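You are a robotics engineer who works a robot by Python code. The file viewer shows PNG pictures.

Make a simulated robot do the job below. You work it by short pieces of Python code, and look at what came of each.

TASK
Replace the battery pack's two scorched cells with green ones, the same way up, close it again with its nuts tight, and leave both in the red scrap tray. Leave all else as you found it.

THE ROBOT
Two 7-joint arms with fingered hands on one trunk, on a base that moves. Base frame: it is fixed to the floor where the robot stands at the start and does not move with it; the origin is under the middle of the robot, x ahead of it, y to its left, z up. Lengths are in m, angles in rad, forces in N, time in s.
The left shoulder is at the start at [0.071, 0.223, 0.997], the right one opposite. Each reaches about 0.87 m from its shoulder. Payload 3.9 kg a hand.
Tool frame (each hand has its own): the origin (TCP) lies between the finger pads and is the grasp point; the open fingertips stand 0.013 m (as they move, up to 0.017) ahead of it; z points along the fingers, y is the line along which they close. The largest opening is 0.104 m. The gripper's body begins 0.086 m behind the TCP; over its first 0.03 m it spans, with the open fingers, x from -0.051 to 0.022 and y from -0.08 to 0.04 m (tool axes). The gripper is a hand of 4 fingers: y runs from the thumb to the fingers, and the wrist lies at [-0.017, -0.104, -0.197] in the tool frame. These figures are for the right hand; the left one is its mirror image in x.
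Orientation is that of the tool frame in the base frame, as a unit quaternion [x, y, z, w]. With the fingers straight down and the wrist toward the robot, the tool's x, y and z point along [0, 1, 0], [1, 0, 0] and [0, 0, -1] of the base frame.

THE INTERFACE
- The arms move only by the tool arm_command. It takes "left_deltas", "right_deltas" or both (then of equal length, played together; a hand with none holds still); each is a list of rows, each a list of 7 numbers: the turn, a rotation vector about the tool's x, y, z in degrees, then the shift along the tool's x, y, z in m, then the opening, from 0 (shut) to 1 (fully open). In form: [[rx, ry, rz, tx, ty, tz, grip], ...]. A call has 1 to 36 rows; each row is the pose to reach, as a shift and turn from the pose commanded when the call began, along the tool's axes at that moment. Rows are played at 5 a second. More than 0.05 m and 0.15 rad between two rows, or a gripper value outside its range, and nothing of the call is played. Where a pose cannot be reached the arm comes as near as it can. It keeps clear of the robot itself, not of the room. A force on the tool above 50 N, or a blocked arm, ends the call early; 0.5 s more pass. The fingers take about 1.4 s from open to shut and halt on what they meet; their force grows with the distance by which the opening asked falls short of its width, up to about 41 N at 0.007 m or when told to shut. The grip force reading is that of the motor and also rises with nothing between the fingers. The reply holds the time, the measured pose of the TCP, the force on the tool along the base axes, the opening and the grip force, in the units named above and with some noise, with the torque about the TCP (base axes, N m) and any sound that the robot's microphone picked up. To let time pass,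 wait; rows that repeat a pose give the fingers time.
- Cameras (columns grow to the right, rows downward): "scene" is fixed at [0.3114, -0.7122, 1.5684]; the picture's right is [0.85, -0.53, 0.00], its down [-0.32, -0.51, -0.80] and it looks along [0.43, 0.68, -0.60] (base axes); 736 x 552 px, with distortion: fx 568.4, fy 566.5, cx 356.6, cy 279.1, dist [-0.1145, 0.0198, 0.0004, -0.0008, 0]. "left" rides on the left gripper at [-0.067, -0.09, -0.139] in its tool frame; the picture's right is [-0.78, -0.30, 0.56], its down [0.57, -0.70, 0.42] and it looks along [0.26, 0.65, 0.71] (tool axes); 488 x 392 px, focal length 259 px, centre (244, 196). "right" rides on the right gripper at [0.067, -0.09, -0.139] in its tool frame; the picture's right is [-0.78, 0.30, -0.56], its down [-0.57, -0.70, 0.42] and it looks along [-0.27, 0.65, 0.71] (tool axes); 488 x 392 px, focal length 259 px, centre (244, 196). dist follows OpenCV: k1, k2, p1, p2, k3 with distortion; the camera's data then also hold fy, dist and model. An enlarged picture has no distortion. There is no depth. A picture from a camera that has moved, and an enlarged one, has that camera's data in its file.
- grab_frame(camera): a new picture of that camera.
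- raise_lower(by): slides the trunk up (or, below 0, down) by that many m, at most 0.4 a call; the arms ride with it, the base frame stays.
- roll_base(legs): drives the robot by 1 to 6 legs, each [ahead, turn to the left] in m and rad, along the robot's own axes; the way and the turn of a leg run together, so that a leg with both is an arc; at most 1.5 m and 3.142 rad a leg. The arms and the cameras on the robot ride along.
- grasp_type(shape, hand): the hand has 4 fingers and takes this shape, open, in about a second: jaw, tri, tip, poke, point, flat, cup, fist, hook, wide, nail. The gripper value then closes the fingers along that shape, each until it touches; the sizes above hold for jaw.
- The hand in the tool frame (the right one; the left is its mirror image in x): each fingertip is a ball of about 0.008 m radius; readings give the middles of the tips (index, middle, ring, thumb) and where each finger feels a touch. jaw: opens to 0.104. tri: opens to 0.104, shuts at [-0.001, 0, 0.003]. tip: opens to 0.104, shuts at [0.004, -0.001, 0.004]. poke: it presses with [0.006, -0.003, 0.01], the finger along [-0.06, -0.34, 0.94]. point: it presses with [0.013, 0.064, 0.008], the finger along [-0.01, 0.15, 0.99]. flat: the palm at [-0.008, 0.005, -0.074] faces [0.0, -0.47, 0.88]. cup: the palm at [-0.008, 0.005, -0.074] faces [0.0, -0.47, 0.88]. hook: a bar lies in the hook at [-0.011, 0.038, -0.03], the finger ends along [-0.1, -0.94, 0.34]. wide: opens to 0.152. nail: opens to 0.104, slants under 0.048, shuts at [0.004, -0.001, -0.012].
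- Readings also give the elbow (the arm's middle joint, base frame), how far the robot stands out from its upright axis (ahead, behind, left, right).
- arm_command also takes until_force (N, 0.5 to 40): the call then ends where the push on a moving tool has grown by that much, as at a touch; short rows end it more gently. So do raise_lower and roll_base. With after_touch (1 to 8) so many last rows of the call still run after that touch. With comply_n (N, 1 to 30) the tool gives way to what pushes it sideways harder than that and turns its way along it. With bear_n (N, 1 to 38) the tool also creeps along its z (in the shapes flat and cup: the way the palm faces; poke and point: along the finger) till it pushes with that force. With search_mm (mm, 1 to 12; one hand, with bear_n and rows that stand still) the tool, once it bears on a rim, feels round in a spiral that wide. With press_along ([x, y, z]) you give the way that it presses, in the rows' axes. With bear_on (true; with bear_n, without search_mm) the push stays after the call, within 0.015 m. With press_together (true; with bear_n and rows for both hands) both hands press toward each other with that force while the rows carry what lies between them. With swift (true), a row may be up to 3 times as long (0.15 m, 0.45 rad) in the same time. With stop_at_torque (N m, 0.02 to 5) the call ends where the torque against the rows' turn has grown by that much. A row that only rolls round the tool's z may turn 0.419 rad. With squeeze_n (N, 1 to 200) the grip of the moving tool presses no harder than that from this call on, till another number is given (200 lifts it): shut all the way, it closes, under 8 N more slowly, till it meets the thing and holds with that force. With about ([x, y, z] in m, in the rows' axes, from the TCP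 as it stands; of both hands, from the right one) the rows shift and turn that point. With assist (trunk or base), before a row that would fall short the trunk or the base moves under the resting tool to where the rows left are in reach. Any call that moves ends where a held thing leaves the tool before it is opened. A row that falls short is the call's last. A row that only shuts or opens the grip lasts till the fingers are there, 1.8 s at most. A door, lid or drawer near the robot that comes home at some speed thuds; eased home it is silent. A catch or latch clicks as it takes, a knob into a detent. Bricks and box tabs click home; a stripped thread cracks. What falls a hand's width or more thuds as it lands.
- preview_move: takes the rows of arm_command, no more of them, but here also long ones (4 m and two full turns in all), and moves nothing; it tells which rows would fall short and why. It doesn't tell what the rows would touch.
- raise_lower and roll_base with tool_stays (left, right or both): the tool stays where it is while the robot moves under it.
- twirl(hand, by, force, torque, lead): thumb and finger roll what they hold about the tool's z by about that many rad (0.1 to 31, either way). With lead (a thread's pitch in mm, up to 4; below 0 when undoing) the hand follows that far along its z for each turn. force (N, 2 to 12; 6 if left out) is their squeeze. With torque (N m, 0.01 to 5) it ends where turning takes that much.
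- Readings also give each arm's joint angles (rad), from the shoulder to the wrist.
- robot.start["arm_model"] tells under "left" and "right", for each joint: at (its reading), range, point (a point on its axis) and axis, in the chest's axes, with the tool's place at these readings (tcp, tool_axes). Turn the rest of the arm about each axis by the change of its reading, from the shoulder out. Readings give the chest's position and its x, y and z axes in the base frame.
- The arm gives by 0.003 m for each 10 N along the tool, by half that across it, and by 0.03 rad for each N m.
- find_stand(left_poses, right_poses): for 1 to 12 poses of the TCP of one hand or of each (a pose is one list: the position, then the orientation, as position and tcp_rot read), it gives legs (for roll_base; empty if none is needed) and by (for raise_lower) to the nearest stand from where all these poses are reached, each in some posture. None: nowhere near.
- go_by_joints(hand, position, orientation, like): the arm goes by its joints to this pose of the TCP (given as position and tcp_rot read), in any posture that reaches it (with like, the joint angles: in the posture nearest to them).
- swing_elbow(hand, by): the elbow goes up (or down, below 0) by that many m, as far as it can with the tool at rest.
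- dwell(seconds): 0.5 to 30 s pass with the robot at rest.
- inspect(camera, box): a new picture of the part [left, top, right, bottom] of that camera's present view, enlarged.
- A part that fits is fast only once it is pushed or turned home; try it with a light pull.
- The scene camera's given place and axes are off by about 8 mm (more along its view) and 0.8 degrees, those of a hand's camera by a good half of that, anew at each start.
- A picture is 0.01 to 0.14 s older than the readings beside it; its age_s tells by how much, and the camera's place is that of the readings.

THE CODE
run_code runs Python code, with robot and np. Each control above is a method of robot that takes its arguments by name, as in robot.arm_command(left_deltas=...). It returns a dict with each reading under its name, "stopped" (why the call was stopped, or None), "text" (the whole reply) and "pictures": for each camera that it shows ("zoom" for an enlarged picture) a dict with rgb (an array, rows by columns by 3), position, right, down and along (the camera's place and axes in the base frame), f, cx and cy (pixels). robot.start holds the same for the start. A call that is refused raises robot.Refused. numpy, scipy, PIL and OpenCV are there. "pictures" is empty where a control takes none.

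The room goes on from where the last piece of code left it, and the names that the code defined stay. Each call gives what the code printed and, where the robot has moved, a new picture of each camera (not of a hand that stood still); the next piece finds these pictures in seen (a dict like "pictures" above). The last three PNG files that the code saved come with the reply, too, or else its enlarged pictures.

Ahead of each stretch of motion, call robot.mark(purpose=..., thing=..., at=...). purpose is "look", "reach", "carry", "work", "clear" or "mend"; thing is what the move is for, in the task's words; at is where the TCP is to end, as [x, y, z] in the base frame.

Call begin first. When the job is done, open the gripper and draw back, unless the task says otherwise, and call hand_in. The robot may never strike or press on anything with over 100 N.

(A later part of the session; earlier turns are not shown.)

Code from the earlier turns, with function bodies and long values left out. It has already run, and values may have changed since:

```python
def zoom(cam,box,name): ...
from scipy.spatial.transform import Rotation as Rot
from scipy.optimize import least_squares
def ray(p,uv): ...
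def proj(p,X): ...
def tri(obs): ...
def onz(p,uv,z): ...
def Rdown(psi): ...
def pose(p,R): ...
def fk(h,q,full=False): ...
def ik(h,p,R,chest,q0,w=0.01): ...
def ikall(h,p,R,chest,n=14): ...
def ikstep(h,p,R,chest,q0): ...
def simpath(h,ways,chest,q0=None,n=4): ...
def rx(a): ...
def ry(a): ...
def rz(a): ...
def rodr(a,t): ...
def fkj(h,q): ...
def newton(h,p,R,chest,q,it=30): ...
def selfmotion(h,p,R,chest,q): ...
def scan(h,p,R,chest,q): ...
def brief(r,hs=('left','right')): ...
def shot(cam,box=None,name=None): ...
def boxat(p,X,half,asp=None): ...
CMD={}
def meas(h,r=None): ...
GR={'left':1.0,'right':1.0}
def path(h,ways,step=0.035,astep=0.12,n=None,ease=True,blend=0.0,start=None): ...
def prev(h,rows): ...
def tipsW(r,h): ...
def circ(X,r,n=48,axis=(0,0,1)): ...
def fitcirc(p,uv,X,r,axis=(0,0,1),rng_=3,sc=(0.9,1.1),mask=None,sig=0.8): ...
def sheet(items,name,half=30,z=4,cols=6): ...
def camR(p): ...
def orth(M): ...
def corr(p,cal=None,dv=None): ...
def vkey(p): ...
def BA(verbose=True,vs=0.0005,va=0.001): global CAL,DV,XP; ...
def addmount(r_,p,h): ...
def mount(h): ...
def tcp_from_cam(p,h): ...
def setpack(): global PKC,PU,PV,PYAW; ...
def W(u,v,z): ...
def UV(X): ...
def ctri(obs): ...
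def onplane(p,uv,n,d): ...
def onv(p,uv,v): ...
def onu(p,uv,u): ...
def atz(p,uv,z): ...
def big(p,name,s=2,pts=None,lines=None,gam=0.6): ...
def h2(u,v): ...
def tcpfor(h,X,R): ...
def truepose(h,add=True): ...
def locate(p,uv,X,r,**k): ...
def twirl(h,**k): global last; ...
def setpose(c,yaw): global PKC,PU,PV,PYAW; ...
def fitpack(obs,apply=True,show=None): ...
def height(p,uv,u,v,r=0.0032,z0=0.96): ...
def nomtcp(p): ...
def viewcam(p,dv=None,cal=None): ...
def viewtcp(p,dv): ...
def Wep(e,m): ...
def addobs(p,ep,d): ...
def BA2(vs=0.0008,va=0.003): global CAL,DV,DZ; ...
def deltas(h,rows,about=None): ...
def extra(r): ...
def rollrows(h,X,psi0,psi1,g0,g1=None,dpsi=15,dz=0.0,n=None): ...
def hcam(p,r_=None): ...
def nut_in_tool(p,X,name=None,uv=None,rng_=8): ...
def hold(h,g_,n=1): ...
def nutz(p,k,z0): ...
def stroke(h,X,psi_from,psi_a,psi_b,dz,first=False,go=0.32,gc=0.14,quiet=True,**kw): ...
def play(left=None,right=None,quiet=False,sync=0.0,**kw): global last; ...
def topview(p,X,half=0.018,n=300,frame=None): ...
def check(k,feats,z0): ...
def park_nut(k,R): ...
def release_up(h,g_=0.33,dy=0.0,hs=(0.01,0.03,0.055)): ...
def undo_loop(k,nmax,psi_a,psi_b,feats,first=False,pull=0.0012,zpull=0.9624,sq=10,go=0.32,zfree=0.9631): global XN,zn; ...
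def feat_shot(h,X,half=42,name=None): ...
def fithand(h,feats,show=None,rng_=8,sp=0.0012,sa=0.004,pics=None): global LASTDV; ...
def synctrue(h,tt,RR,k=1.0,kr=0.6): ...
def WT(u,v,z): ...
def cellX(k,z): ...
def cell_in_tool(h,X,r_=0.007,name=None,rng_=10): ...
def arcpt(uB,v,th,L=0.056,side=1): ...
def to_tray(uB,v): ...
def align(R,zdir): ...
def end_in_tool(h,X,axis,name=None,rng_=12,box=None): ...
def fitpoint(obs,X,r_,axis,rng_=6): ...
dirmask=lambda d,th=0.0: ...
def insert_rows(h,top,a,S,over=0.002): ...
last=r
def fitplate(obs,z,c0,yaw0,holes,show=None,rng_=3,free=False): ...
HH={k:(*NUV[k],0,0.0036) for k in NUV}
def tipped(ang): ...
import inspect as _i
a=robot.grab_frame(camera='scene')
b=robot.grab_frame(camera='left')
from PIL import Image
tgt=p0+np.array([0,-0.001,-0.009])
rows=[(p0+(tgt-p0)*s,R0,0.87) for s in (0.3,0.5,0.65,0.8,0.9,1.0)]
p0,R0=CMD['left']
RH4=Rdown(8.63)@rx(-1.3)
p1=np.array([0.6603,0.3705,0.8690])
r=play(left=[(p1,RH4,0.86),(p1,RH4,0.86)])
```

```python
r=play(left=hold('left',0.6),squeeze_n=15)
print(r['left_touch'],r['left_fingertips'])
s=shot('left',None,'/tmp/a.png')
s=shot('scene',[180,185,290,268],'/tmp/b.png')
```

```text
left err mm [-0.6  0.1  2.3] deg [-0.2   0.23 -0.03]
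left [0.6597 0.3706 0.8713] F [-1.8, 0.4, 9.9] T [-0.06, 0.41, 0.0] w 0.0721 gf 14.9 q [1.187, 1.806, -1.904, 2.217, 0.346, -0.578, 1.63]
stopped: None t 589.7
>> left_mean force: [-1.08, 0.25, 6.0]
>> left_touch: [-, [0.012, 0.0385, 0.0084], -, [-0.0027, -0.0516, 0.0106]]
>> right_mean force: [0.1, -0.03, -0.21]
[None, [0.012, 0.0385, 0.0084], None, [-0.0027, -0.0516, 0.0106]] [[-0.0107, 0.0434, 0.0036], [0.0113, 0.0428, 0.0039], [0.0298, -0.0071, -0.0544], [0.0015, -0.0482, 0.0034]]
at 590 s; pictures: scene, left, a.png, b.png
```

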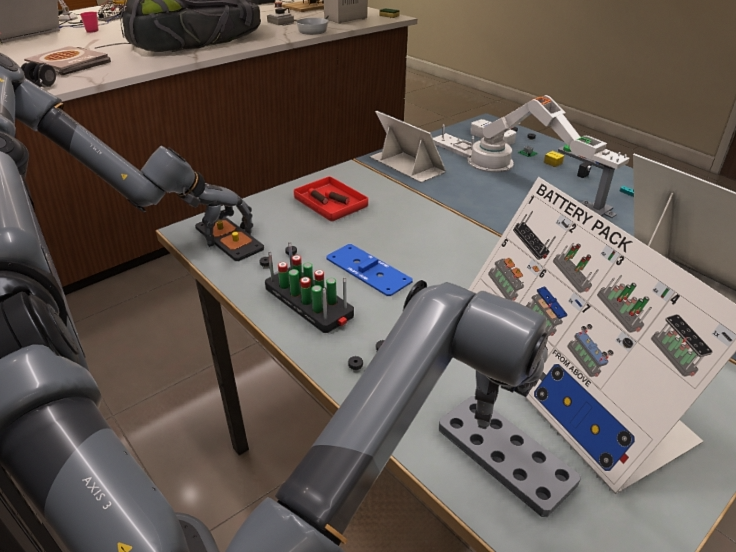

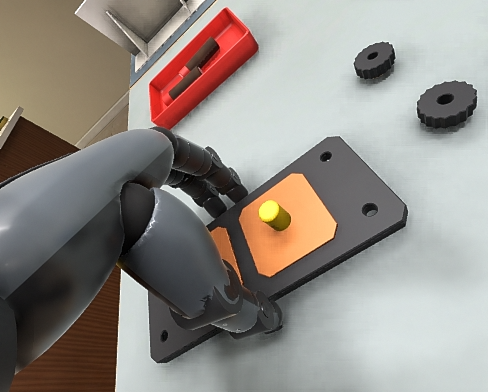

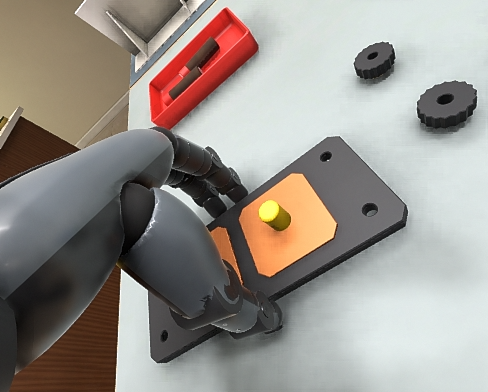

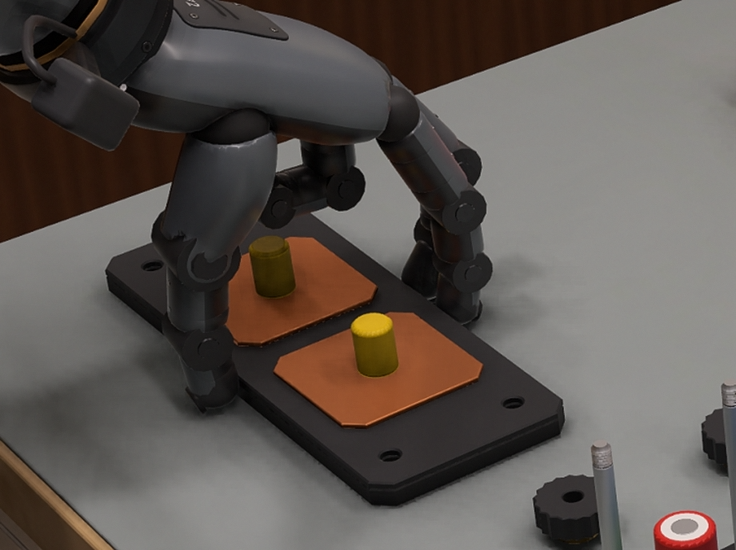

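```python
robot.mark(purpose='carry',thing='upper cell holder with its links',at=[0.6603,0.3705,0.877])
p0,R0=CMD['left']
rows=[(p0+np.array([0,0,dz]),R0,0.6) for dz in (0.0015,0.0025,0.004,0.006,0.008)]
r=play(left=rows)
print(r['left_touch'],r['left_fingertips'])
s=shot('left',None,'/tmp/a.png')
s=shot('scene',[180,185,290,268],'/tmp/b.png')
```

```text
left err mm [ 0.8  0.3 -1.3] deg [-0.19  0.07  0.13]
left [0.6611 0.3708 0.8757] F [0.2, -0.2, -2.7] T [0.0, -0.02, 0.01] w 0.0696 gf 14.9 q [1.192, 1.82, -1.899, 2.227, 0.354, -0.581, 1.62]
stopped: None t 591.2
>> left_touch: [[-0.0105, 0.037, 0.0039], [0.0108, 0.037, 0.0038], -, [-0.0005, -0.039, 0.0027]]
[[-0.0105, 0.037, 0.0039], [0.0108, 0.037, 0.0038], None, [-0.0005, -0.039, 0.0027]] [[-0.0119, 0.0424, 0.0038], [0.0104, 0.0416, 0.0042], [0.0308, -0.0052, -0.0637], [-0.0003, -0.0454, 0.0028]]
at 591 s; pictures: scene, left, a.png, b.png
```

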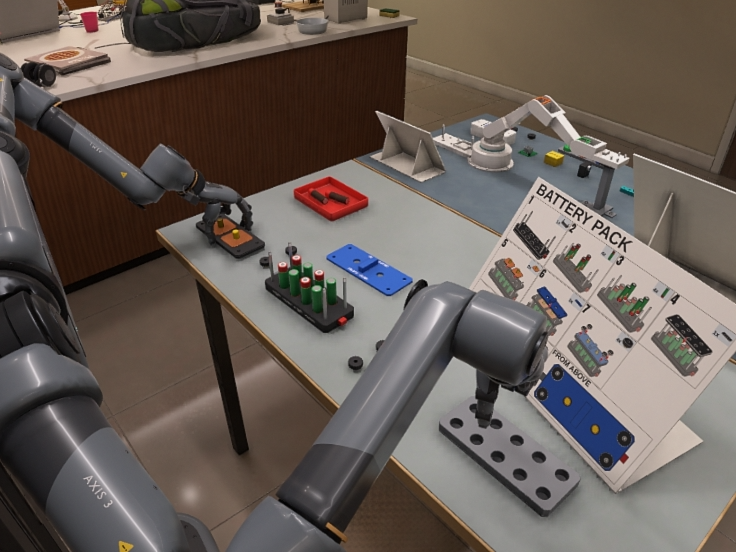

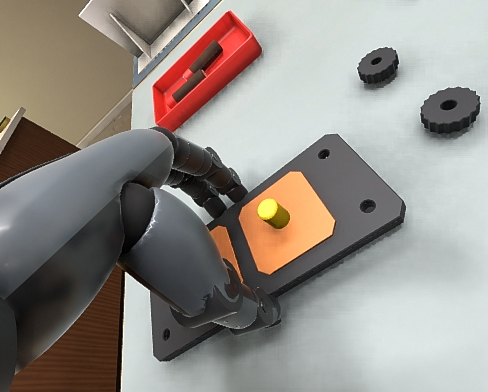

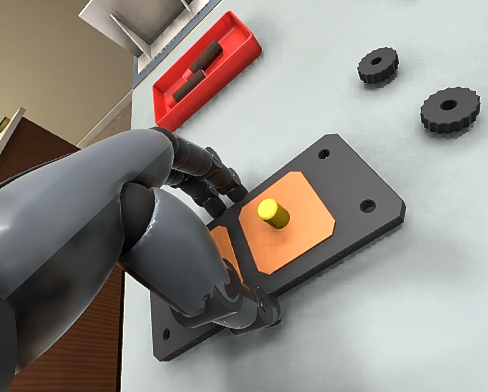

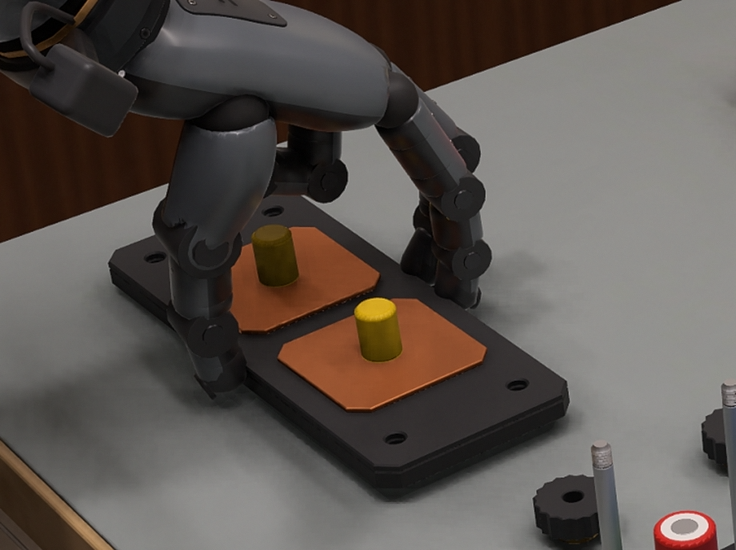

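```python
print(HH)
sh=shot('scene',[180,185,290,268]); 
full=shot('left'); 
def holder_obs(c,yaw,z,scene_box,scene_holes,left_holes):
    obs=[]
    if scene_holes:
        s=shot('scene',scene_box); obs.append((s,corr(s),{k:None for k in scene_holes}))
    full=hcam(shot('left'))
    for k in left_holes:
        m=HH[k];X=Wep(np.r_[c[:2],yaw],(m[0],m[1],z+m[2]))
        p=shot('left',boxat(full,X,35));obs.append((p,hcam(p),{k:None}))
    return obs
c0=np.array([0.6617,0.3716]);z0=0.8696+0.0045
obs=holder_obs(c0,8.63,z0,[180,185,290,268],list(HH),['NR','FR','NL'])
x1,(t1,R1)=fitplate(obs,z0,c0,8.63,HH,show='/tmp/a.png',rng_=6,free=True)
pm,Rm=meas('left')
print('holder in tool',(Rm.T@(t1-pm)*1000).round(1))
```

```text
{'NL': (-0.0798, -0.0239, 0, 0.0036), 'FL': (-0.0798, 0.0239, 0, 0.0036), 'NR': (0.0798, -0.0239, 0, 0.0036), 'FR': (0.0798, 0.0239, 0, 0.0036)}
plate [ 0.6613  0.3726  8.7064  0.8735 -0.7678 -0.0484] res [ 0.2 -0.6  0.  -0.1 -0.1  0.  -0.1  0.4 -0.6 -0.1  0.  -0.4  0.9  1. ]
holder in tool [1.8 0.4 2.2]
at 591 s; pictures: a.png
```

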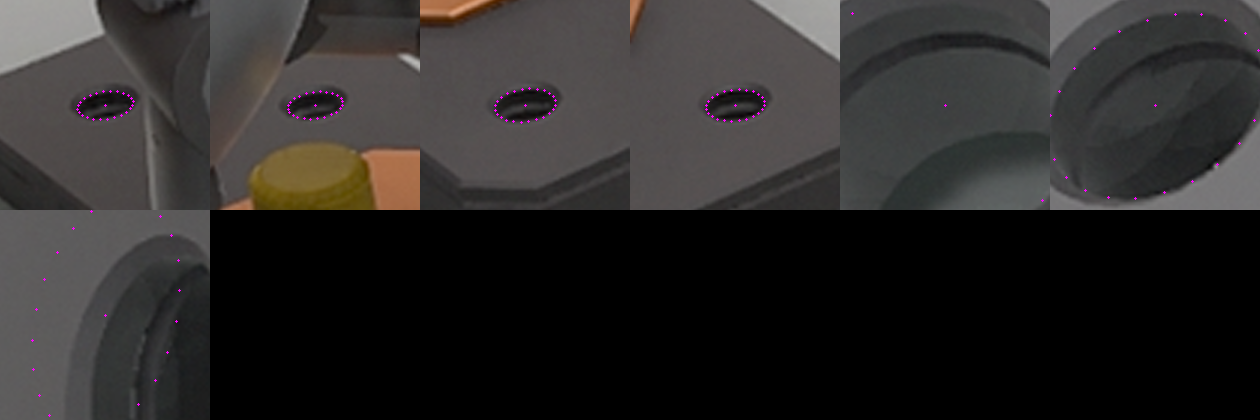

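```python
p=shot('left',[290,120,420,230],'/tmp/a.png')
p=shot('left',[130,290,230,370],'/tmp/b.png')
```

```text
at 591 s; pictures: a.png, b.png
```

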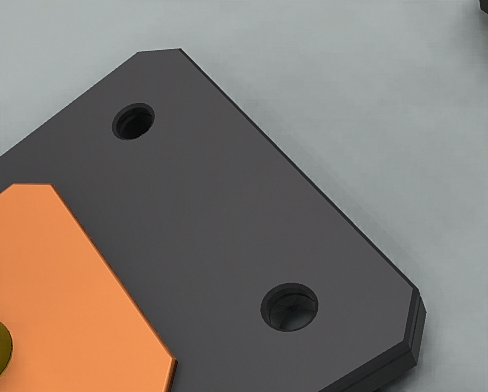

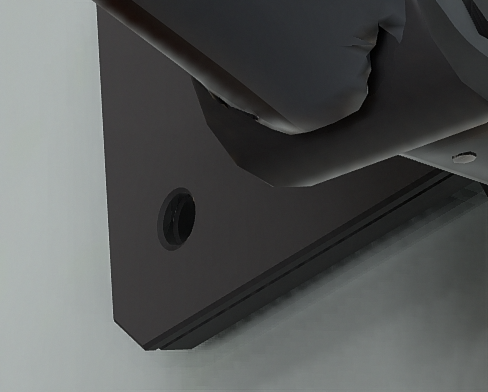

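```python
pA=shot('left',[290,120,420,230]);pB=shot('left',[130,290,230,370])
qA=hcam(pA);qB=hcam(pB)
items=[]
for p,q,k,uv in [(pA,qA,'FR',(133,121)),(pA,qA,'NR',(289,307)),(pB,qB,'NL',(177,219))]:
    m=HH[k];X=t1+R1@np.array([m[0],m[1],0.0008])
    c,rr,Q=fitcirc(q,uv,X,0.0043,rng_=2,sc=(0.95,1.05));items.append((p,c,Q))
    print(k,c,rr,proj(q,X),(onz(q,c,X[2])-X)*1000)
sheet(items,'/tmp/a.png',half=45,z=4,cols=3)
```

```text
FR [132.3537 120.7158] 0.004030192320443509 [132.5825 118.7451] [-0.3936  0.1975  0.    ]
NR [288.543  306.5566] 0.004070888523199451 [287.0381 302.406 ] [-0.731  0.109  0.   ]
NL [175.3699 218.2472] 0.004009094943269819 [166.8272 211.3195] [-1.3509 -1.7935  0.    ]
at 591 s; pictures: a.png
```

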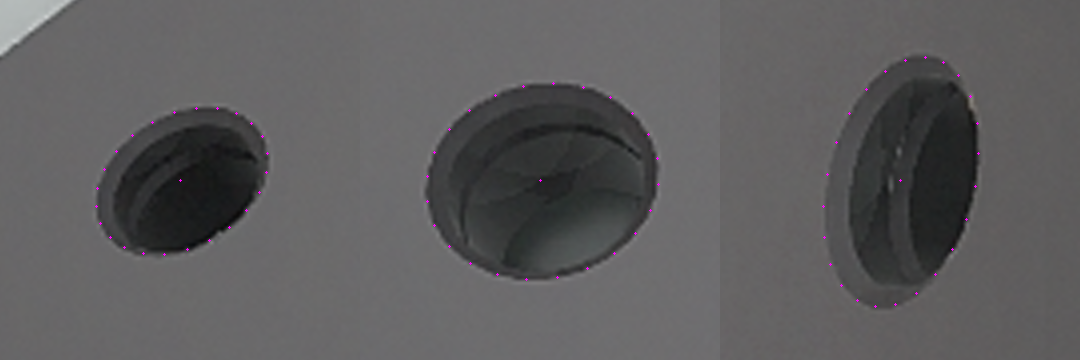

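```python
HO={k:(v[0],v[1],0.0008,0.00404) for k,v in HH.items()}
def PT(x):
    R=rz(x[2])@np.array([[0,1,0],[-1,0,0],[0,0,1.]]);R=Rot.from_rotvec(np.radians([x[4],x[5],0])).as_matrix()@R
    return np.array([x[0],x[1],x[3]]),R
def feat(p,q,X,r_,uv=None,rng_=3,sc=(0.97,1.03),mask=None):
    c,rr,Q=fitcirc(q,proj(q,X) if uv is None else uv,X,r_,rng_=rng_,sc=sc,mask=mask);return c,Q,rr
def joint(OS,OH,OW,x0,sp=0.001,sa=0.004,h='left'):
    """OS: scene obs of the held plate (q,m,c); OH: hand obs of it (p,m,c); OW: hand obs of fixed points (p,X,c)"""
    p=(OH+OW)[0][0];t,R=nomtcp(p);t2,R2=meas(h);d0=np.r_[(t2-t)*0.6,Rot.from_matrix(R2@R.T).as_rotvec()*0.5]
    def res(q,X,c): return (proj(q,X)-c)*np.linalg.norm(X-q['position'])/q['f']/0.00015
    def f(y):
        tt,RR=PT(y[:6]);o=[]
        for q,m,c in OS:o.append(res(q,tt+RR@np.array(m[:3]),c))
        for p,m,c in OH:o.append(res(viewcam(p,y[6:]),tt+RR@np.array(m[:3]),c))
        for p,X,c in OW:o.append(res(viewcam(p,y[6:]),X,c))
        return np.concatenate(o+[(y[6:]-d0)/np.array([sp]*3+[sa]*3)])
    s=least_squares(f,np.r_[x0,d0],x_scale=[1e-3,1e-3,1,1e-3,1,1]+[1e-3]*6,loss='soft_l1',f_scale=2)
    tt,RR=viewtcp(p,s.x[6:]);tp,Rp=PT(s.x[:6])
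    print('plate',s.x[:6],'res mm',(s.fun[:-6]*0.15).round(2),'prior',s.fun[-6:].round(1))
    print('true tcp',tt,'-cmd',((tt-CMD[h][0])*1000).round(1),Rot.from_matrix(RR@CMD[h][1].T).as_rotvec(degrees=True).round(2),'plate in tool',(RR.T@(tp-tt)*1000).round(2))
    global LASTDV;LASTDV=s.x[6:]
    return s.x[:6],(tt,RR),(RR.T@(tp-tt),RR.T@Rp)
HUV={'FR':(0,(132.4,120.7)),'NR':(0,(288.5,306.6)),'NL':(1,(175.4,218.2))}
def handholes(tp,Rp,items):
    P=[shot('left',[290,120,420,230]),shot('left',[130,290,230,370])];O=[]
    for k,(i,uv) in HUV.items():
        m=HO[k];c,Q,rr=feat(P[i],hcam(P[i]),tp+Rp@np.array(m[:3]),m[3],uv,rng_=4);O.append((P[i],m,c));items.append((P[i],c,Q));print(k,(c-uv).round(1),end=' ')
    print();return O
def sceneholes(tp,Rp,box,keys,items,holes=HH,rng_=4):
    s=shot('scene',box);q=corr(s);O=[]
    for k in keys:
        m=holes[k];c,Q,rr=feat(s,q,tp+Rp@np.array(m[:3]),m[3],rng_=rng_);O.append((q,m,c));items.append((s,c,Q))
    return O
items=[]
OS=sceneholes(t1,R1,[180,185,290,268],list(HH),items);OH=handholes(t1,R1,items)
xH,(tt,RR),HIN=joint(OS,OH,[],x1)
sheet(items,'/tmp/a.png',half=40,z=2,cols=7)
```

```text
FR [-0.  0.] NR [0.1 0. ] NL [-0.   0.1] 
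plate [ 0.6613  0.3726  8.8183  0.8735 -0.8699 -0.6296] res mm [ 0.16  0.01 -0.13  0.02  0.01  0.02 -0.05 -0.04  0.02  0.05  0.01 -0.05 -0.03 -0.01] prior [ 0.6 -0.1  0.8  0.7  0.5 -0.2]
true tcp [0.6615 0.3708 0.8767] -cmd [ 1.2  0.3 -0.3] [-0.02  0.22  0.01] plate in tool [ 1.74 -0.02  3.26]
at 591 s; pictures: a.png
```

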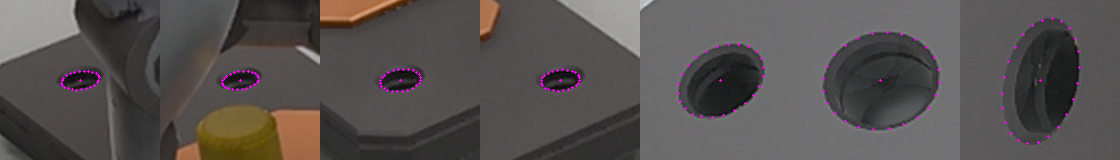

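```python
def tcp_for_plate(c,yaw,z,IN):
    tp,Rp=PT([c[0],c[1],yaw,z,0,0]);RR=Rp@IN[1].T;return tp-RR@IN[0],RR
pT,RT=tcp_for_plate(PKC,PYAW,0.9367+0.032,HIN);print(pT,Rot.from_matrix(RT@CMD['left'][1].T).as_rotvec(degrees=True))
robot.mark(purpose='carry',thing='upper cell holder with its links',at=[float(v) for v in pT])
p0,R0=CMD['left']
r=play(left=path('left',[(p0+np.array([0,0,0.02]),R0,None)],n=4))
print(r['left_touch'],r['left_fingertips'])
items=[];OH=handholes(t1+[0,0,0.02],R1,items)
```

```text
[0.6995 0.0665 0.9719] [0.8372 0.8609 1.6586]
left err mm [0.5 1.3 0.2] deg [-0.19  0.07  0.13]
left [0.6608 0.3718 0.8972] F [-0.4, 0.2, -2.9] T [0.0, 0.01, 0.0] w 0.0696 gf 15.4 q [1.225, 1.866, -1.876, 2.271, 0.45, -0.602, 1.534]
stopped: None t 592.4
>> left_touch: [[-0.0116, 0.0373, 0.0036], [0.011, 0.0372, 0.0043], -, [-0.0003, -0.0397, 0.0029]]
[[-0.0116, 0.0373, 0.0036], [0.011, 0.0372, 0.0043], None, [-0.0003, -0.0397, 0.0029]] [[-0.0119, 0.0424, 0.0038], [0.0104, 0.0416, 0.0042], [0.0308, -0.0052, -0.0637], [-0.0003, -0.0454, 0.0028]]
FR [-1.2 -1.6] NR [-1.  -1.8] NL [3.7 0.3]
at 592 s; pictures: scene, left, 638_zoom.png, 639_zoom.png
```

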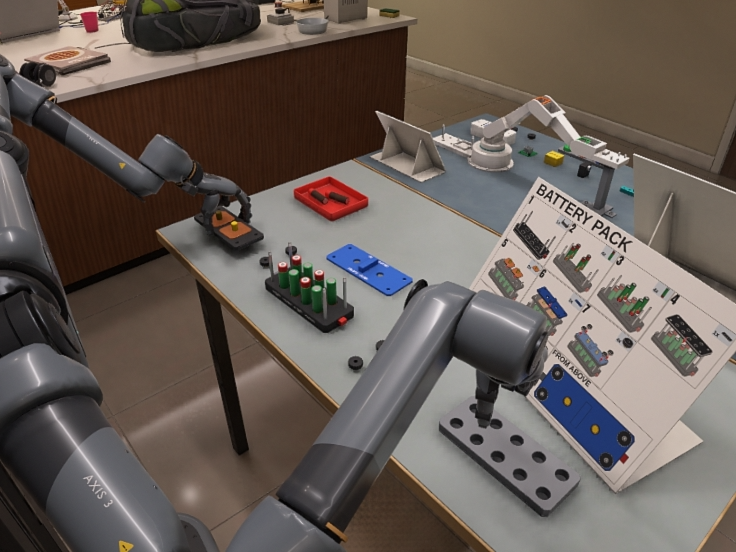

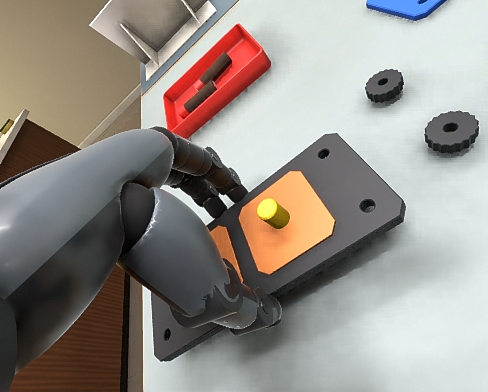

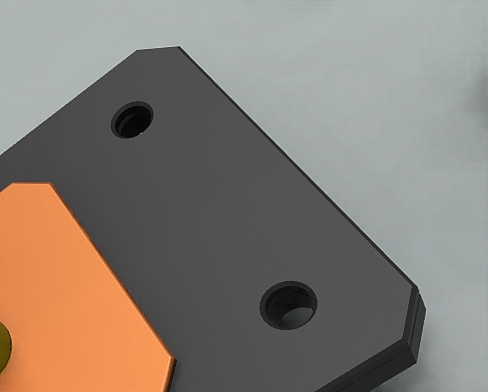

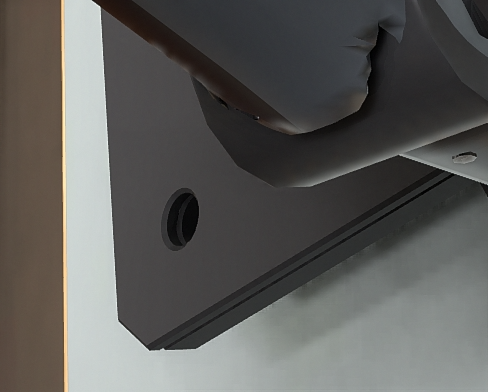

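```python
HIN0=HIN
def holder_now(box,keys,OWf=None,show='/tmp/a.png'):
    global HIN,xH,HUV
    pm,Rm=meas('left');tp=pm+Rm@HIN[0];Rp=Rm@HIN[1];items=[]
    OS=sceneholes(tp,Rp,box,keys,items,rng_=7);OH=handholes(tp,Rp,items)
    for (k,(i,uv)),o in zip(list(HUV.items()),OH):HUV[k]=(i,tuple(o[2]))
    OW=OWf(items) if OWf else []
    yaw=np.degrees(np.arctan2(Rp[1,1],Rp[0,1]))
    xH,T,HIN=joint(OS,OH,OW,np.r_[tp[:2],yaw,tp[2],0,0])
    print('turn in hand since grip',Rot.from_matrix(HIN[1]@HIN0[1].T).as_rotvec(degrees=True).round(2))
    sheet(items,show,half=40,z=2,cols=7);return T
T=holder_now([180,180,290,263],list(HH))
```

```text
FR [-1.2 -1.6] NR [-1.  -1.8] NL [3.7 0.3] 
plate [ 0.6611  0.373   8.8509  0.8942 -1.3208 -0.5445] res mm [ 0.12  0.03 -0.09  0.    0.08  0.   -0.14 -0.02  0.03  0.06  0.   -0.06 -0.03 -0.01] prior [ 0.6 -0.5  0.5  0.7  0.6 -0.3]
true tcp [0.6613 0.3713 0.8976] -cmd [1.  0.8 0.6] [0.04 0.21 0.03] plate in tool [ 1.73 -0.01  3.34]
turn in hand since grip [ 0.17 -0.49 -0.01]
at 592 s; pictures: a.png
```

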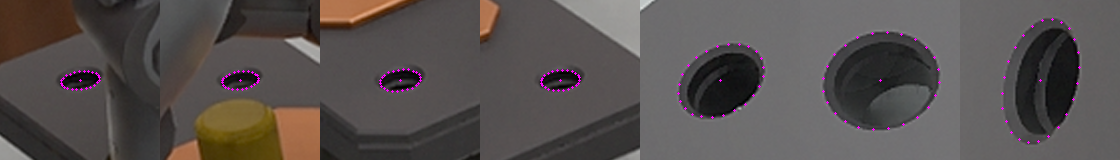

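```python
r=robot.dwell(seconds=1.0);last=r
print(r['time_s'],r['left_touch'],r['left_fingertips'],r['left_gripper_force'])
T=holder_now([180,180,290,263],list(HH))
```

```text
593.4 [[-0.0106, 0.0374, 0.0047], [0.0108, 0.037, 0.0041], None, [0.002, -0.0395, 0.0027]] [[-0.0119, 0.0424, 0.0038], [0.0104, 0.0416, 0.0042], [0.0305, -0.0038, -0.0643], [0.003, -0.0454, 0.0033]] 15.0
FR [0.6 2.6] NR [-2.7  6.9] NL [-1.7 -5.8] 
plate [ 0.6609  0.3735  8.0242  0.8942 -1.88   -0.4525] res mm [ 0.2   0.   -0.15  0.02  0.06  0.01 -0.12 -0.02  0.02  0.06  0.02 -0.06 -0.03 -0.01] prior [ 0.6 -0.5  0.5  0.7  0.5 -0.2]
true tcp [0.6611 0.3712 0.8975] -cmd [0.8 0.7 0.5] [0.02 0.18 0.06] plate in tool [2.33 0.05 3.36]
turn in hand since grip [ 0.35 -1.02  0.83]
at 593 s; pictures: scene, a.png
```

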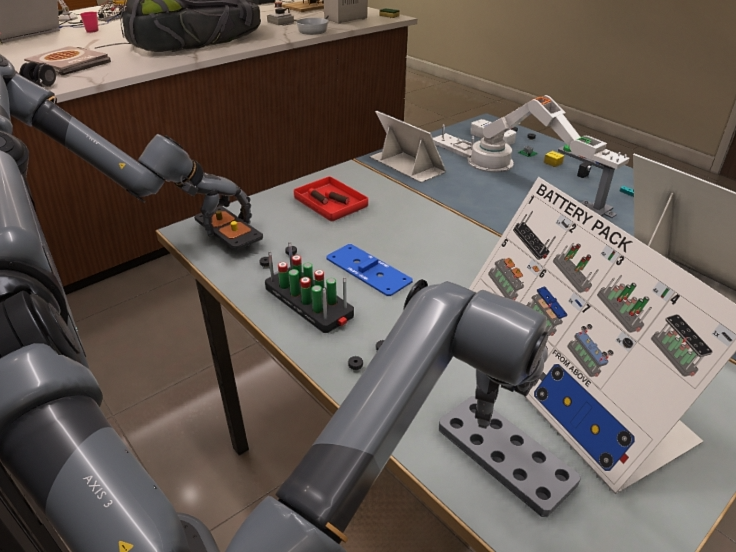

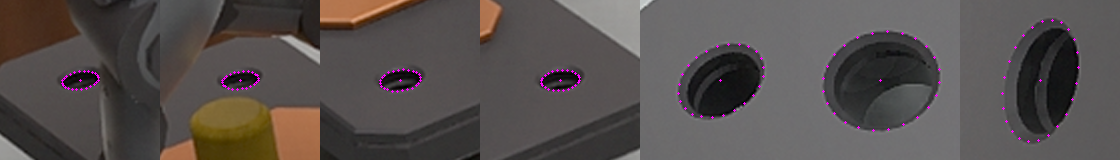

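```python
r=robot.dwell(seconds=1.0);last=r
print(r['time_s'],r['left_touch'],r['left_fingertips'],r['left_gripper_force'],r['left_gripper_width'])
T=holder_now([180,180,290,263],list(HH))
s=shot('scene',[180,180,290,263],'/tmp/b.png')
```

```text
594.4 [[-0.0113, 0.0365, 0.0042], [0.0111, 0.0374, 0.0039], None, [0.0001, -0.0392, 0.0026]] [[-0.0119, 0.0424, 0.0038], [0.0104, 0.0416, 0.0042], [0.0305, -0.0038, -0.0643], [-0.0002, -0.0439, 0.0033]] 14.9 0.0684
FR [-1.3 -3.5] NR [ 2.6 -8.2] NL [6.6 5.4] 
plate [ 0.6611  0.373   8.8572  0.8942 -2.0918 -0.4155] res mm [ 0.13  0.02 -0.09 -0.01  0.09  0.   -0.16  0.01  0.11  0.   -0.09 -0.04 -0.02  0.02] prior [ 0.8 -0.4  0.7  0.1  0.4  0.1]
true tcp [0.6613 0.3713 0.8977] -cmd [1.  0.8 0.7] [-0.11  0.17  0.12] plate in tool [ 1.68 -0.05  3.55]
turn in hand since grip [ 0.43 -1.08  0.06]
at 594 s; pictures: scene, a.png, b.png
```

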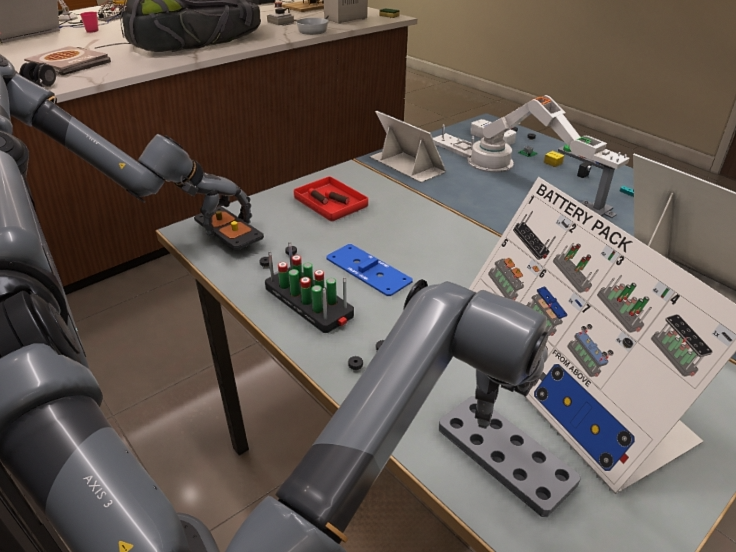

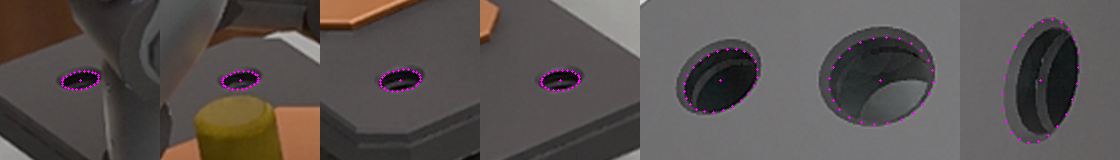

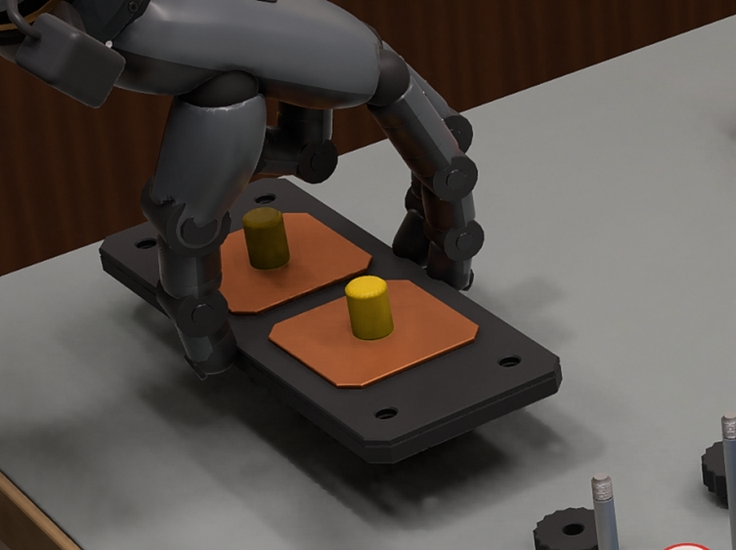

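```python
INp=(np.array([0.0019,0,0.0037]),Rot.from_rotvec([0.45,-1.9,0.2],degrees=True).as_matrix()@HIN0[1])
pT,RT=tcp_for_plate(PKC,PYAW,0.9685,INp);print(pT,Rot.from_matrix(RT@CMD['left'][1].T).as_rotvec(degrees=True))
pT=pT-np.array([0.0005,0.0003,0])
robot.mark(purpose='carry',thing='upper cell holder with its links',at=[float(v) for v in pT])
p0,R0=CMD['left']
rows=path('left',[((0.666,0.335,0.962),RT,None),((0.676,0.26,0.984),RT,None),((0.695,0.11,0.982),RT,None),(pT,RT,None)],step=0.038,blend=0.7)
print(len(rows));print(np.array([x[0] for x in rows]))
r=play(left=rows)
print(r['left_touch'],r['left_fingertips'])
pA=shot('left',[290,120,420,230],'/tmp/a.png');pB=shot('left',[130,290,230,370],'/tmp/b.png');s=shot('scene',[245,205,365,295],'/tmp/c.png')
```

```text
[0.6995 0.0662 0.9721] [2.7823 0.7266 1.8858]
11
[[0.6619 0.3605 0.9153]
 [0.6646 0.3434 0.945 ]
 [0.6681 0.3188 0.9655]
 [0.6725 0.2865 0.9762]
 [0.6769 0.2529 0.9826]
 [0.6812 0.2186 0.9834]
 [0.6856 0.1841 0.983 ]
 [0.69   0.1496 0.9825]
 [0.6942 0.1152 0.981 ]
 [0.6976 0.0812 0.9755]
 [0.699  0.0659 0.9721]]
left err mm [-30.4 230.6   4.5] deg [ 0.15 -0.18 -0.1 ]
left [0.6686 0.2965 0.9766] F [-0.6, -0.1, -0.2] T [-0.02, -0.01, 0.0] w 0.0626 gf 0.0 q [1.368, 1.794, -1.691, 2.449, 0.74, -0.99, 1.468]
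stopped: stopped in row 6 (left hand): the held thing left the tool; the commanded pose is now the measured one t 595.9
>> stopped in row 6 (left hand): the held thing left the tool; the commanded pose is now the measured one
Traceback (most recent call last):
  File "code126", line 10, in <module>
    print(r['left_touch'],r['left_fingertips'])
          ~^^^^^^^^^^^^^^
KeyError: 'left_touch'
at 596 s; pictures: scene, left
```

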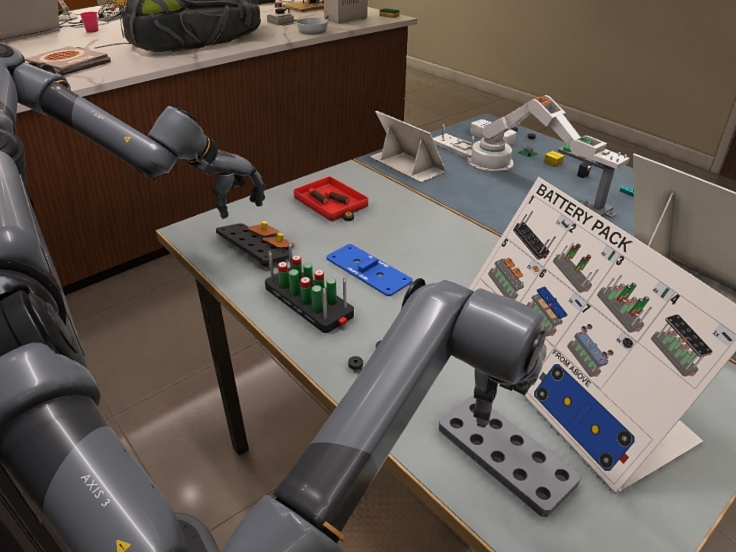

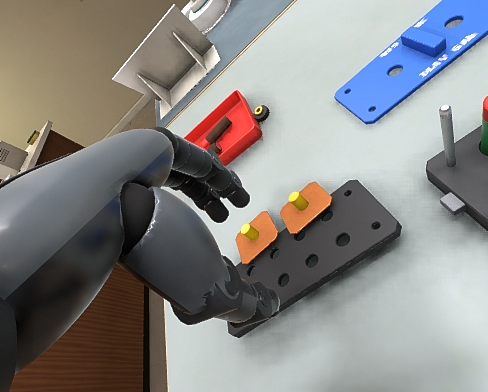

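```python
CMD['left']=meas('left');GR['left']=0.6
print(r['text'])
import time;time.sleep(2.0)
s=shot('scene',None,'/tmp/a.png');s=shot('scene',[190,160,390,310],'/tmp/b.png');p=shot('left');Image.fromarray(p['rgb']).resize((976,784),Image.BICUBIC).save('/tmp/c.png')
```

```text
time_s: 595.9
left_position: [0.6686, 0.2965, 0.9766]
left_tcp_rot: [0.64, 0.768, 0.025, -0.013]
left_ft_force: [-0.6, -0.1, -0.2]
left_wrist_torque: [-0.02, -0.01, 0.0]
left_gripper_width: 0.0626
left_gripper_force: 0.0
left_shape: tri
left_fingertips: [[-0.0092, 0.0374, 0.0038], [0.0109, 0.0385, 0.0037], [0.0298, -0.007, -0.0553], [0.0001, -0.0401, 0.0029]]
left_joint angles: [1.368, 1.794, -1.691, 2.449, 0.74, -0.99, 1.468]
left_elbow: [0.3095, 0.4964, 1.28]
right_position: [0.729, -0.389, 1.0019]
right_tcp_rot: [0.536, 0.844, 0.003, 0.004]
right_ft_force: [-0.1, 0.0, 0.9]
right_wrist_torque: [-0.02, -0.03, 0.01]
right_gripper_width: 0.0608
right_gripper_force: 0.0
right_shape: tip
right_fingertips: [[0.0102, 0.0367, 0.0042], [-0.0111, -0.0033, -0.0455], [-0.0298, -0.0074, -0.0531], [0.0008, -0.0403, 0.003]]
right_joint angles: [0.195, 1.173, 0.044, 1.915, 1.307, -1.264, -0.059]
right_elbow: [0.3023, -0.4876, 1.0928]
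left joints allow a turn about the tool's z of: [4.189, -1.745]
trunk travel left (down, up): [-0.646, 0.294]
robot x, y, heading: [0.1635, 0.003, 0.001]
stands out: [0.613, 0.235, 0.575, 0.56]
chest position: [0.1663, 0.0013, 1.1923]
chest axes: [[1.0, 0.0017, 0.0012], [-0.0017, 1.0, -0.0016], [-0.0012, 0.0016, 1.0]]
stopped in row 6 (left hand): the held thing left the tool; the commanded pose is now the measured one
at 596 s; pictures: a.png, b.png, c.png
```

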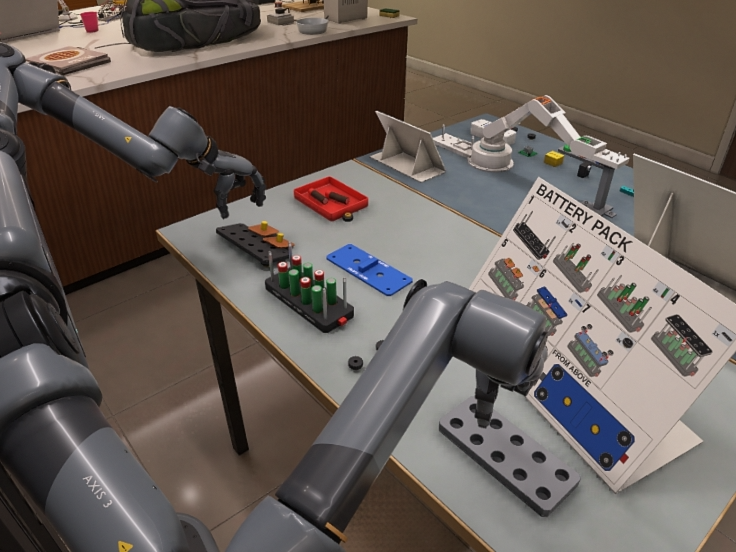

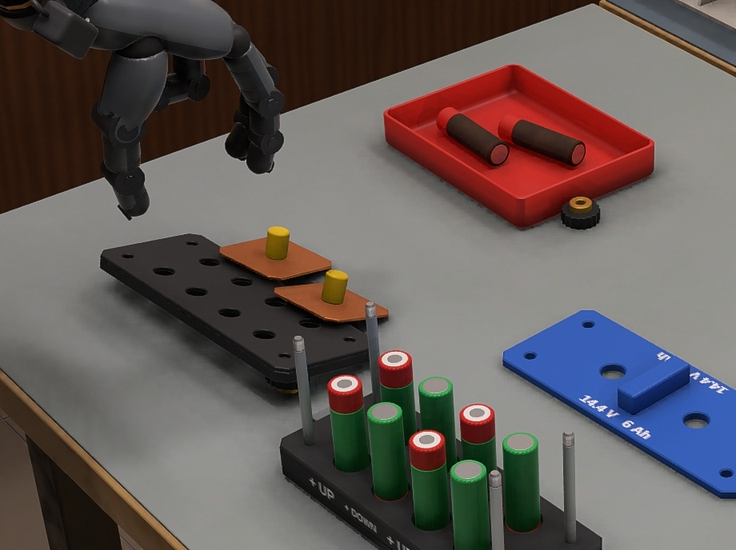

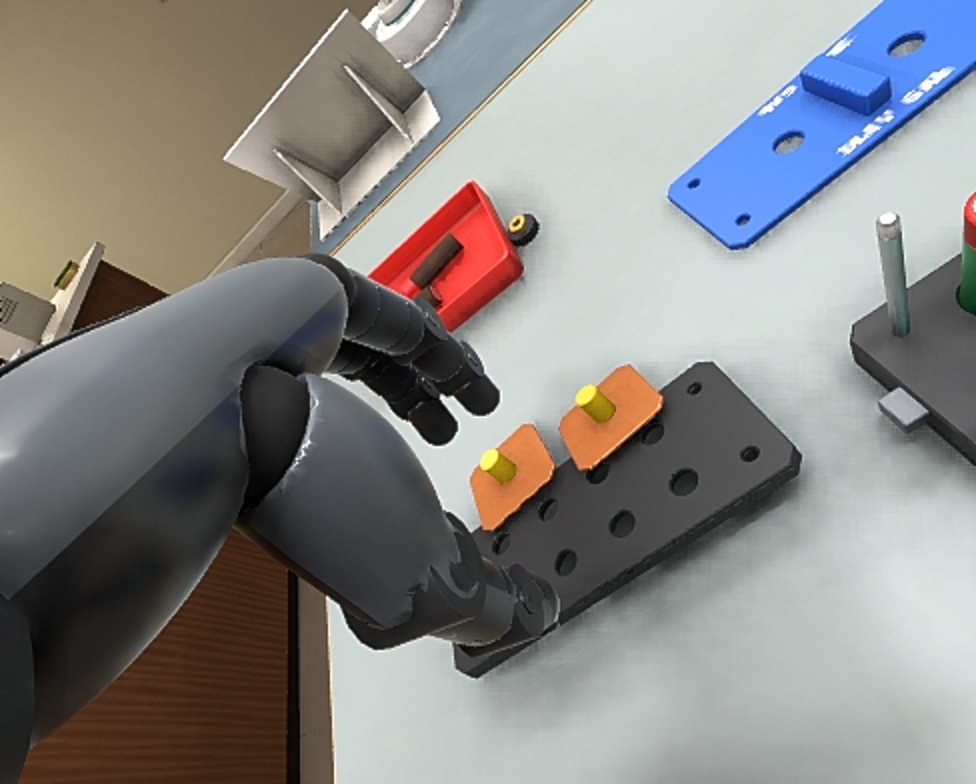

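```python
SH=shot('scene',[210,205,310,280],'/tmp/a.png');SN=shot('scene',[325,195,373,231],'/tmp/b.png');LH=shot('left',[215,170,425,340]);Image.fromarray(LH['rgb']).resize((976,784),Image.BICUBIC).save('/tmp/c.png')
```

```text
at 596 s; pictures: a.png, b.png, c.png
```

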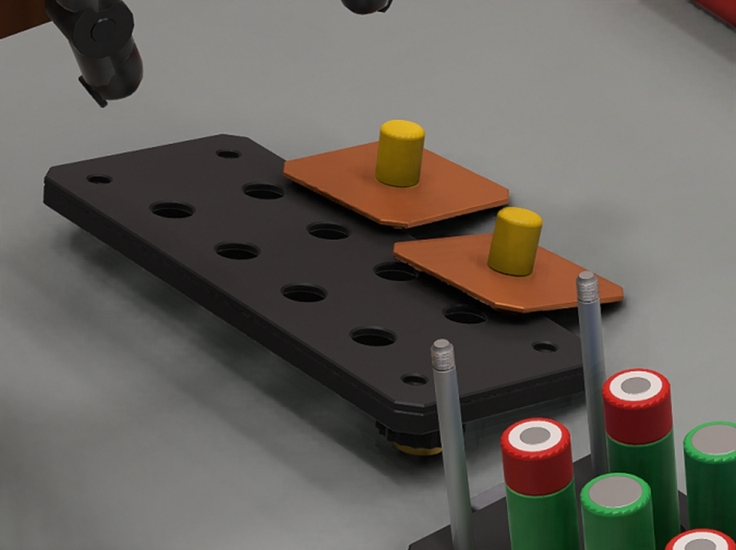

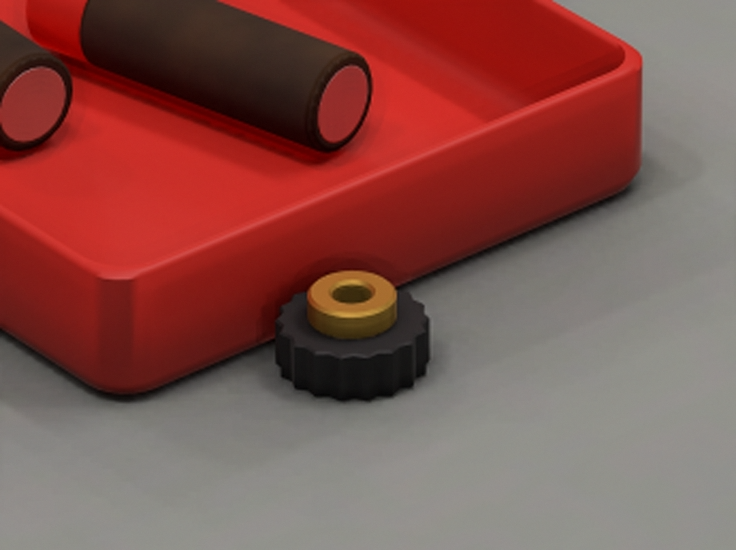

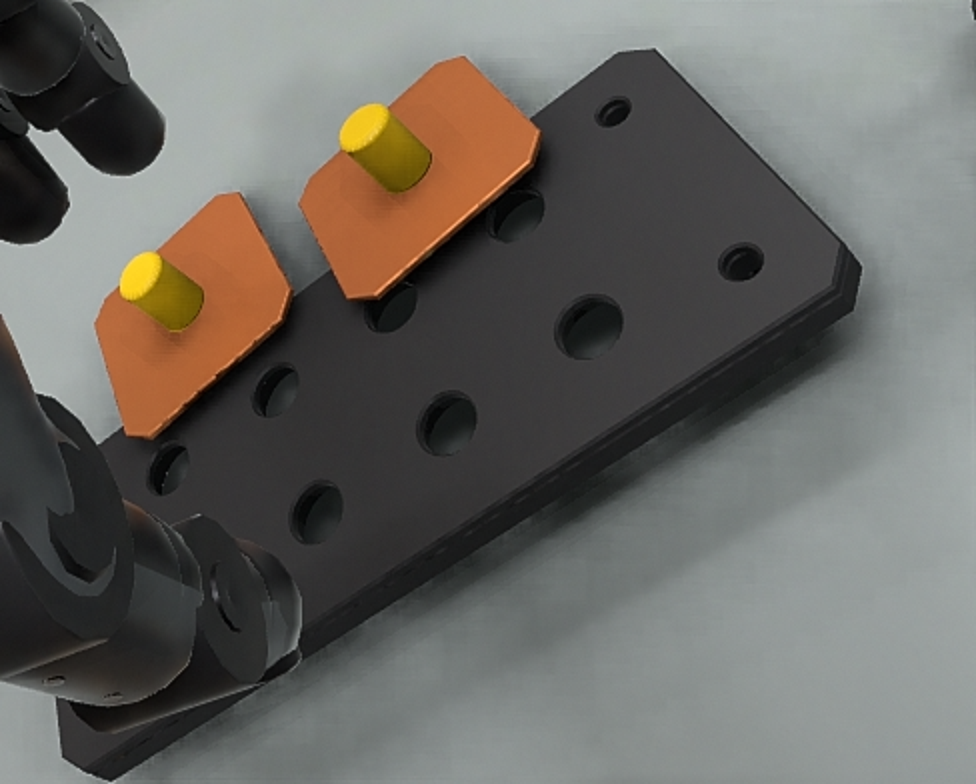

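```python
qS=corr(SH);qL=hcam(LH)
su={'NL':(99,179),'FL':(228,154),'NR':(414,379),'FR':(545,347)}
lu={'FR':(613/2,111/2),'NR':(741/2,262/2)}
print('tri',tri([(qS,su['FR']),(qL,lu['FR'])]) if False else '')
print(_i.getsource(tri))
items=[];OS=[];OH=[]
x0=np.r_[0.69,0.29,8,0.878,0,0]
def quick(x):
    t,R=PT(x);o=[]
    for k,uv in su.items():o.append(proj(qS,t+R@np.array(HH[k][:3]))-uv)
    for k,uv in lu.items():o.append(proj(qL,t+R@np.array(HO[k][:3]))-uv)
    return np.concatenate(o)
s=least_squares(quick,x0,x_scale=[1e-3,1e-3,1,1e-3,1,1]);print(s.x,s.fun.round(1));xD=s.x;tD,RD=PT(xD)
for k,uv in su.items():
    m=HH[k];c,rr,Q=fitcirc(qS,uv,tD+RD@np.array(m[:3]),m[3],axis=RD[:,2],rng_=2,sc=(0.97,1.03));OS.append((qS,m,c));items.append((SH,c,Q))
for k,uv in lu.items():
    m=HO[k];c,rr,Q=fitcirc(qL,uv,tD+RD@np.array(m[:3]),m[3],axis=RD[:,2],rng_=2,sc=(0.97,1.03));OH.append((LH,m,c));items.append((LH,c,Q))
xD,T,_=joint(OS,OH,[],xD);tD,RD=PT(xD);qL=viewcam(LH,LASTDV)
def onplane(q,uv,t,n):
    o=q['position'];d=ray(q,uv);d=d[1] if isinstance(d,tuple) else d;return o+d*((t-o)@n)/(d@n)
print('cell holes in holder frame')
for uv in [(172,210),(237,251),(304,293),(373,337),(263,191),(328,232)]:
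    print((RD.T@(onplane(qS,uv,tD,RD[:,2])-tD)*1000).round(1))
for a in [(-.095,-.0375),(-.095,.0375),(.095,-.0375),(.095,.0375),(0,-.0375),(0,.0375)]:
    print(a,'top',tD+RD@np.r_[a,0.0008],'bottom z %.4f'%(tD+RD@np.r_[a,-0.0087])[2])
sheet(items,'/tmp/a.png',half=30,z=3,cols=6)
c=shot('scene',[480,245,545,310],'/tmp/b.png')
```

```text
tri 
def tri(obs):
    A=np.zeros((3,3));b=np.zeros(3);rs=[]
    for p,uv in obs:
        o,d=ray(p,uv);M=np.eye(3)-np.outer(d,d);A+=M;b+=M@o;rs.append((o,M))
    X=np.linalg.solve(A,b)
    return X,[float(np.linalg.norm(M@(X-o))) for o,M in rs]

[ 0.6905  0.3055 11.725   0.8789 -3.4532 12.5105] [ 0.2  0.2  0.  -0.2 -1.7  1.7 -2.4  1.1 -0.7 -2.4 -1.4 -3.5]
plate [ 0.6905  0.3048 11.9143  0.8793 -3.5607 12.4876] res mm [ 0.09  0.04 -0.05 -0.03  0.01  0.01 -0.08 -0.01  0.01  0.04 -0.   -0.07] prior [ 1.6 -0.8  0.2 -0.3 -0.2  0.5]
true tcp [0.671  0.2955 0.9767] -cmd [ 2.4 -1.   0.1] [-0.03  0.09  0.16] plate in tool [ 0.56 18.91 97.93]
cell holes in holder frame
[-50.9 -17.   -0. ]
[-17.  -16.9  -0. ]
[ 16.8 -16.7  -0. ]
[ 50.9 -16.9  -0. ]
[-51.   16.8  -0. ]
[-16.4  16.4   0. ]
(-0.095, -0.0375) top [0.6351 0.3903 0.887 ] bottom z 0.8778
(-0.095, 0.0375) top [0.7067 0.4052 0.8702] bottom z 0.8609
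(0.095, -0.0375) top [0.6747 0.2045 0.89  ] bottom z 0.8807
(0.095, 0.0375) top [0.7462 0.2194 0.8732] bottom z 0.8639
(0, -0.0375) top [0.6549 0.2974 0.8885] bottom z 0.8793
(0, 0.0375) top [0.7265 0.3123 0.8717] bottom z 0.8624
at 596 s; pictures: a.png, b.png
```

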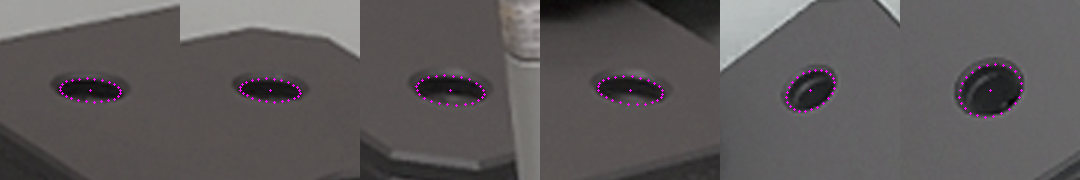

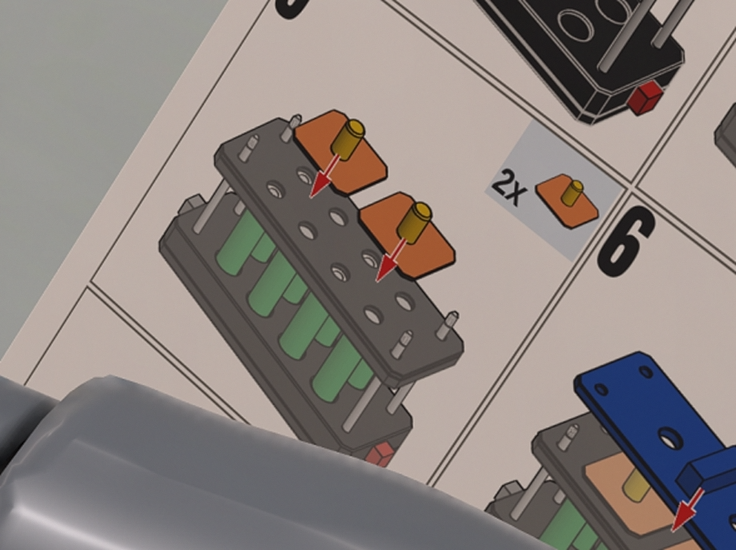

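```python
SA=shot('scene',[245,217,283,246],'/tmp/a.png');SB=shot('scene',[260,229,298,258],'/tmp/b.png');c=shot('scene',[250,246,290,276]);Image.fromarray((255*(c['rgb']/255.)**0.6).astype(np.uint8)).save('/tmp/c.png')
```

```text
at 596 s; pictures: a.png, b.png, c.png
```

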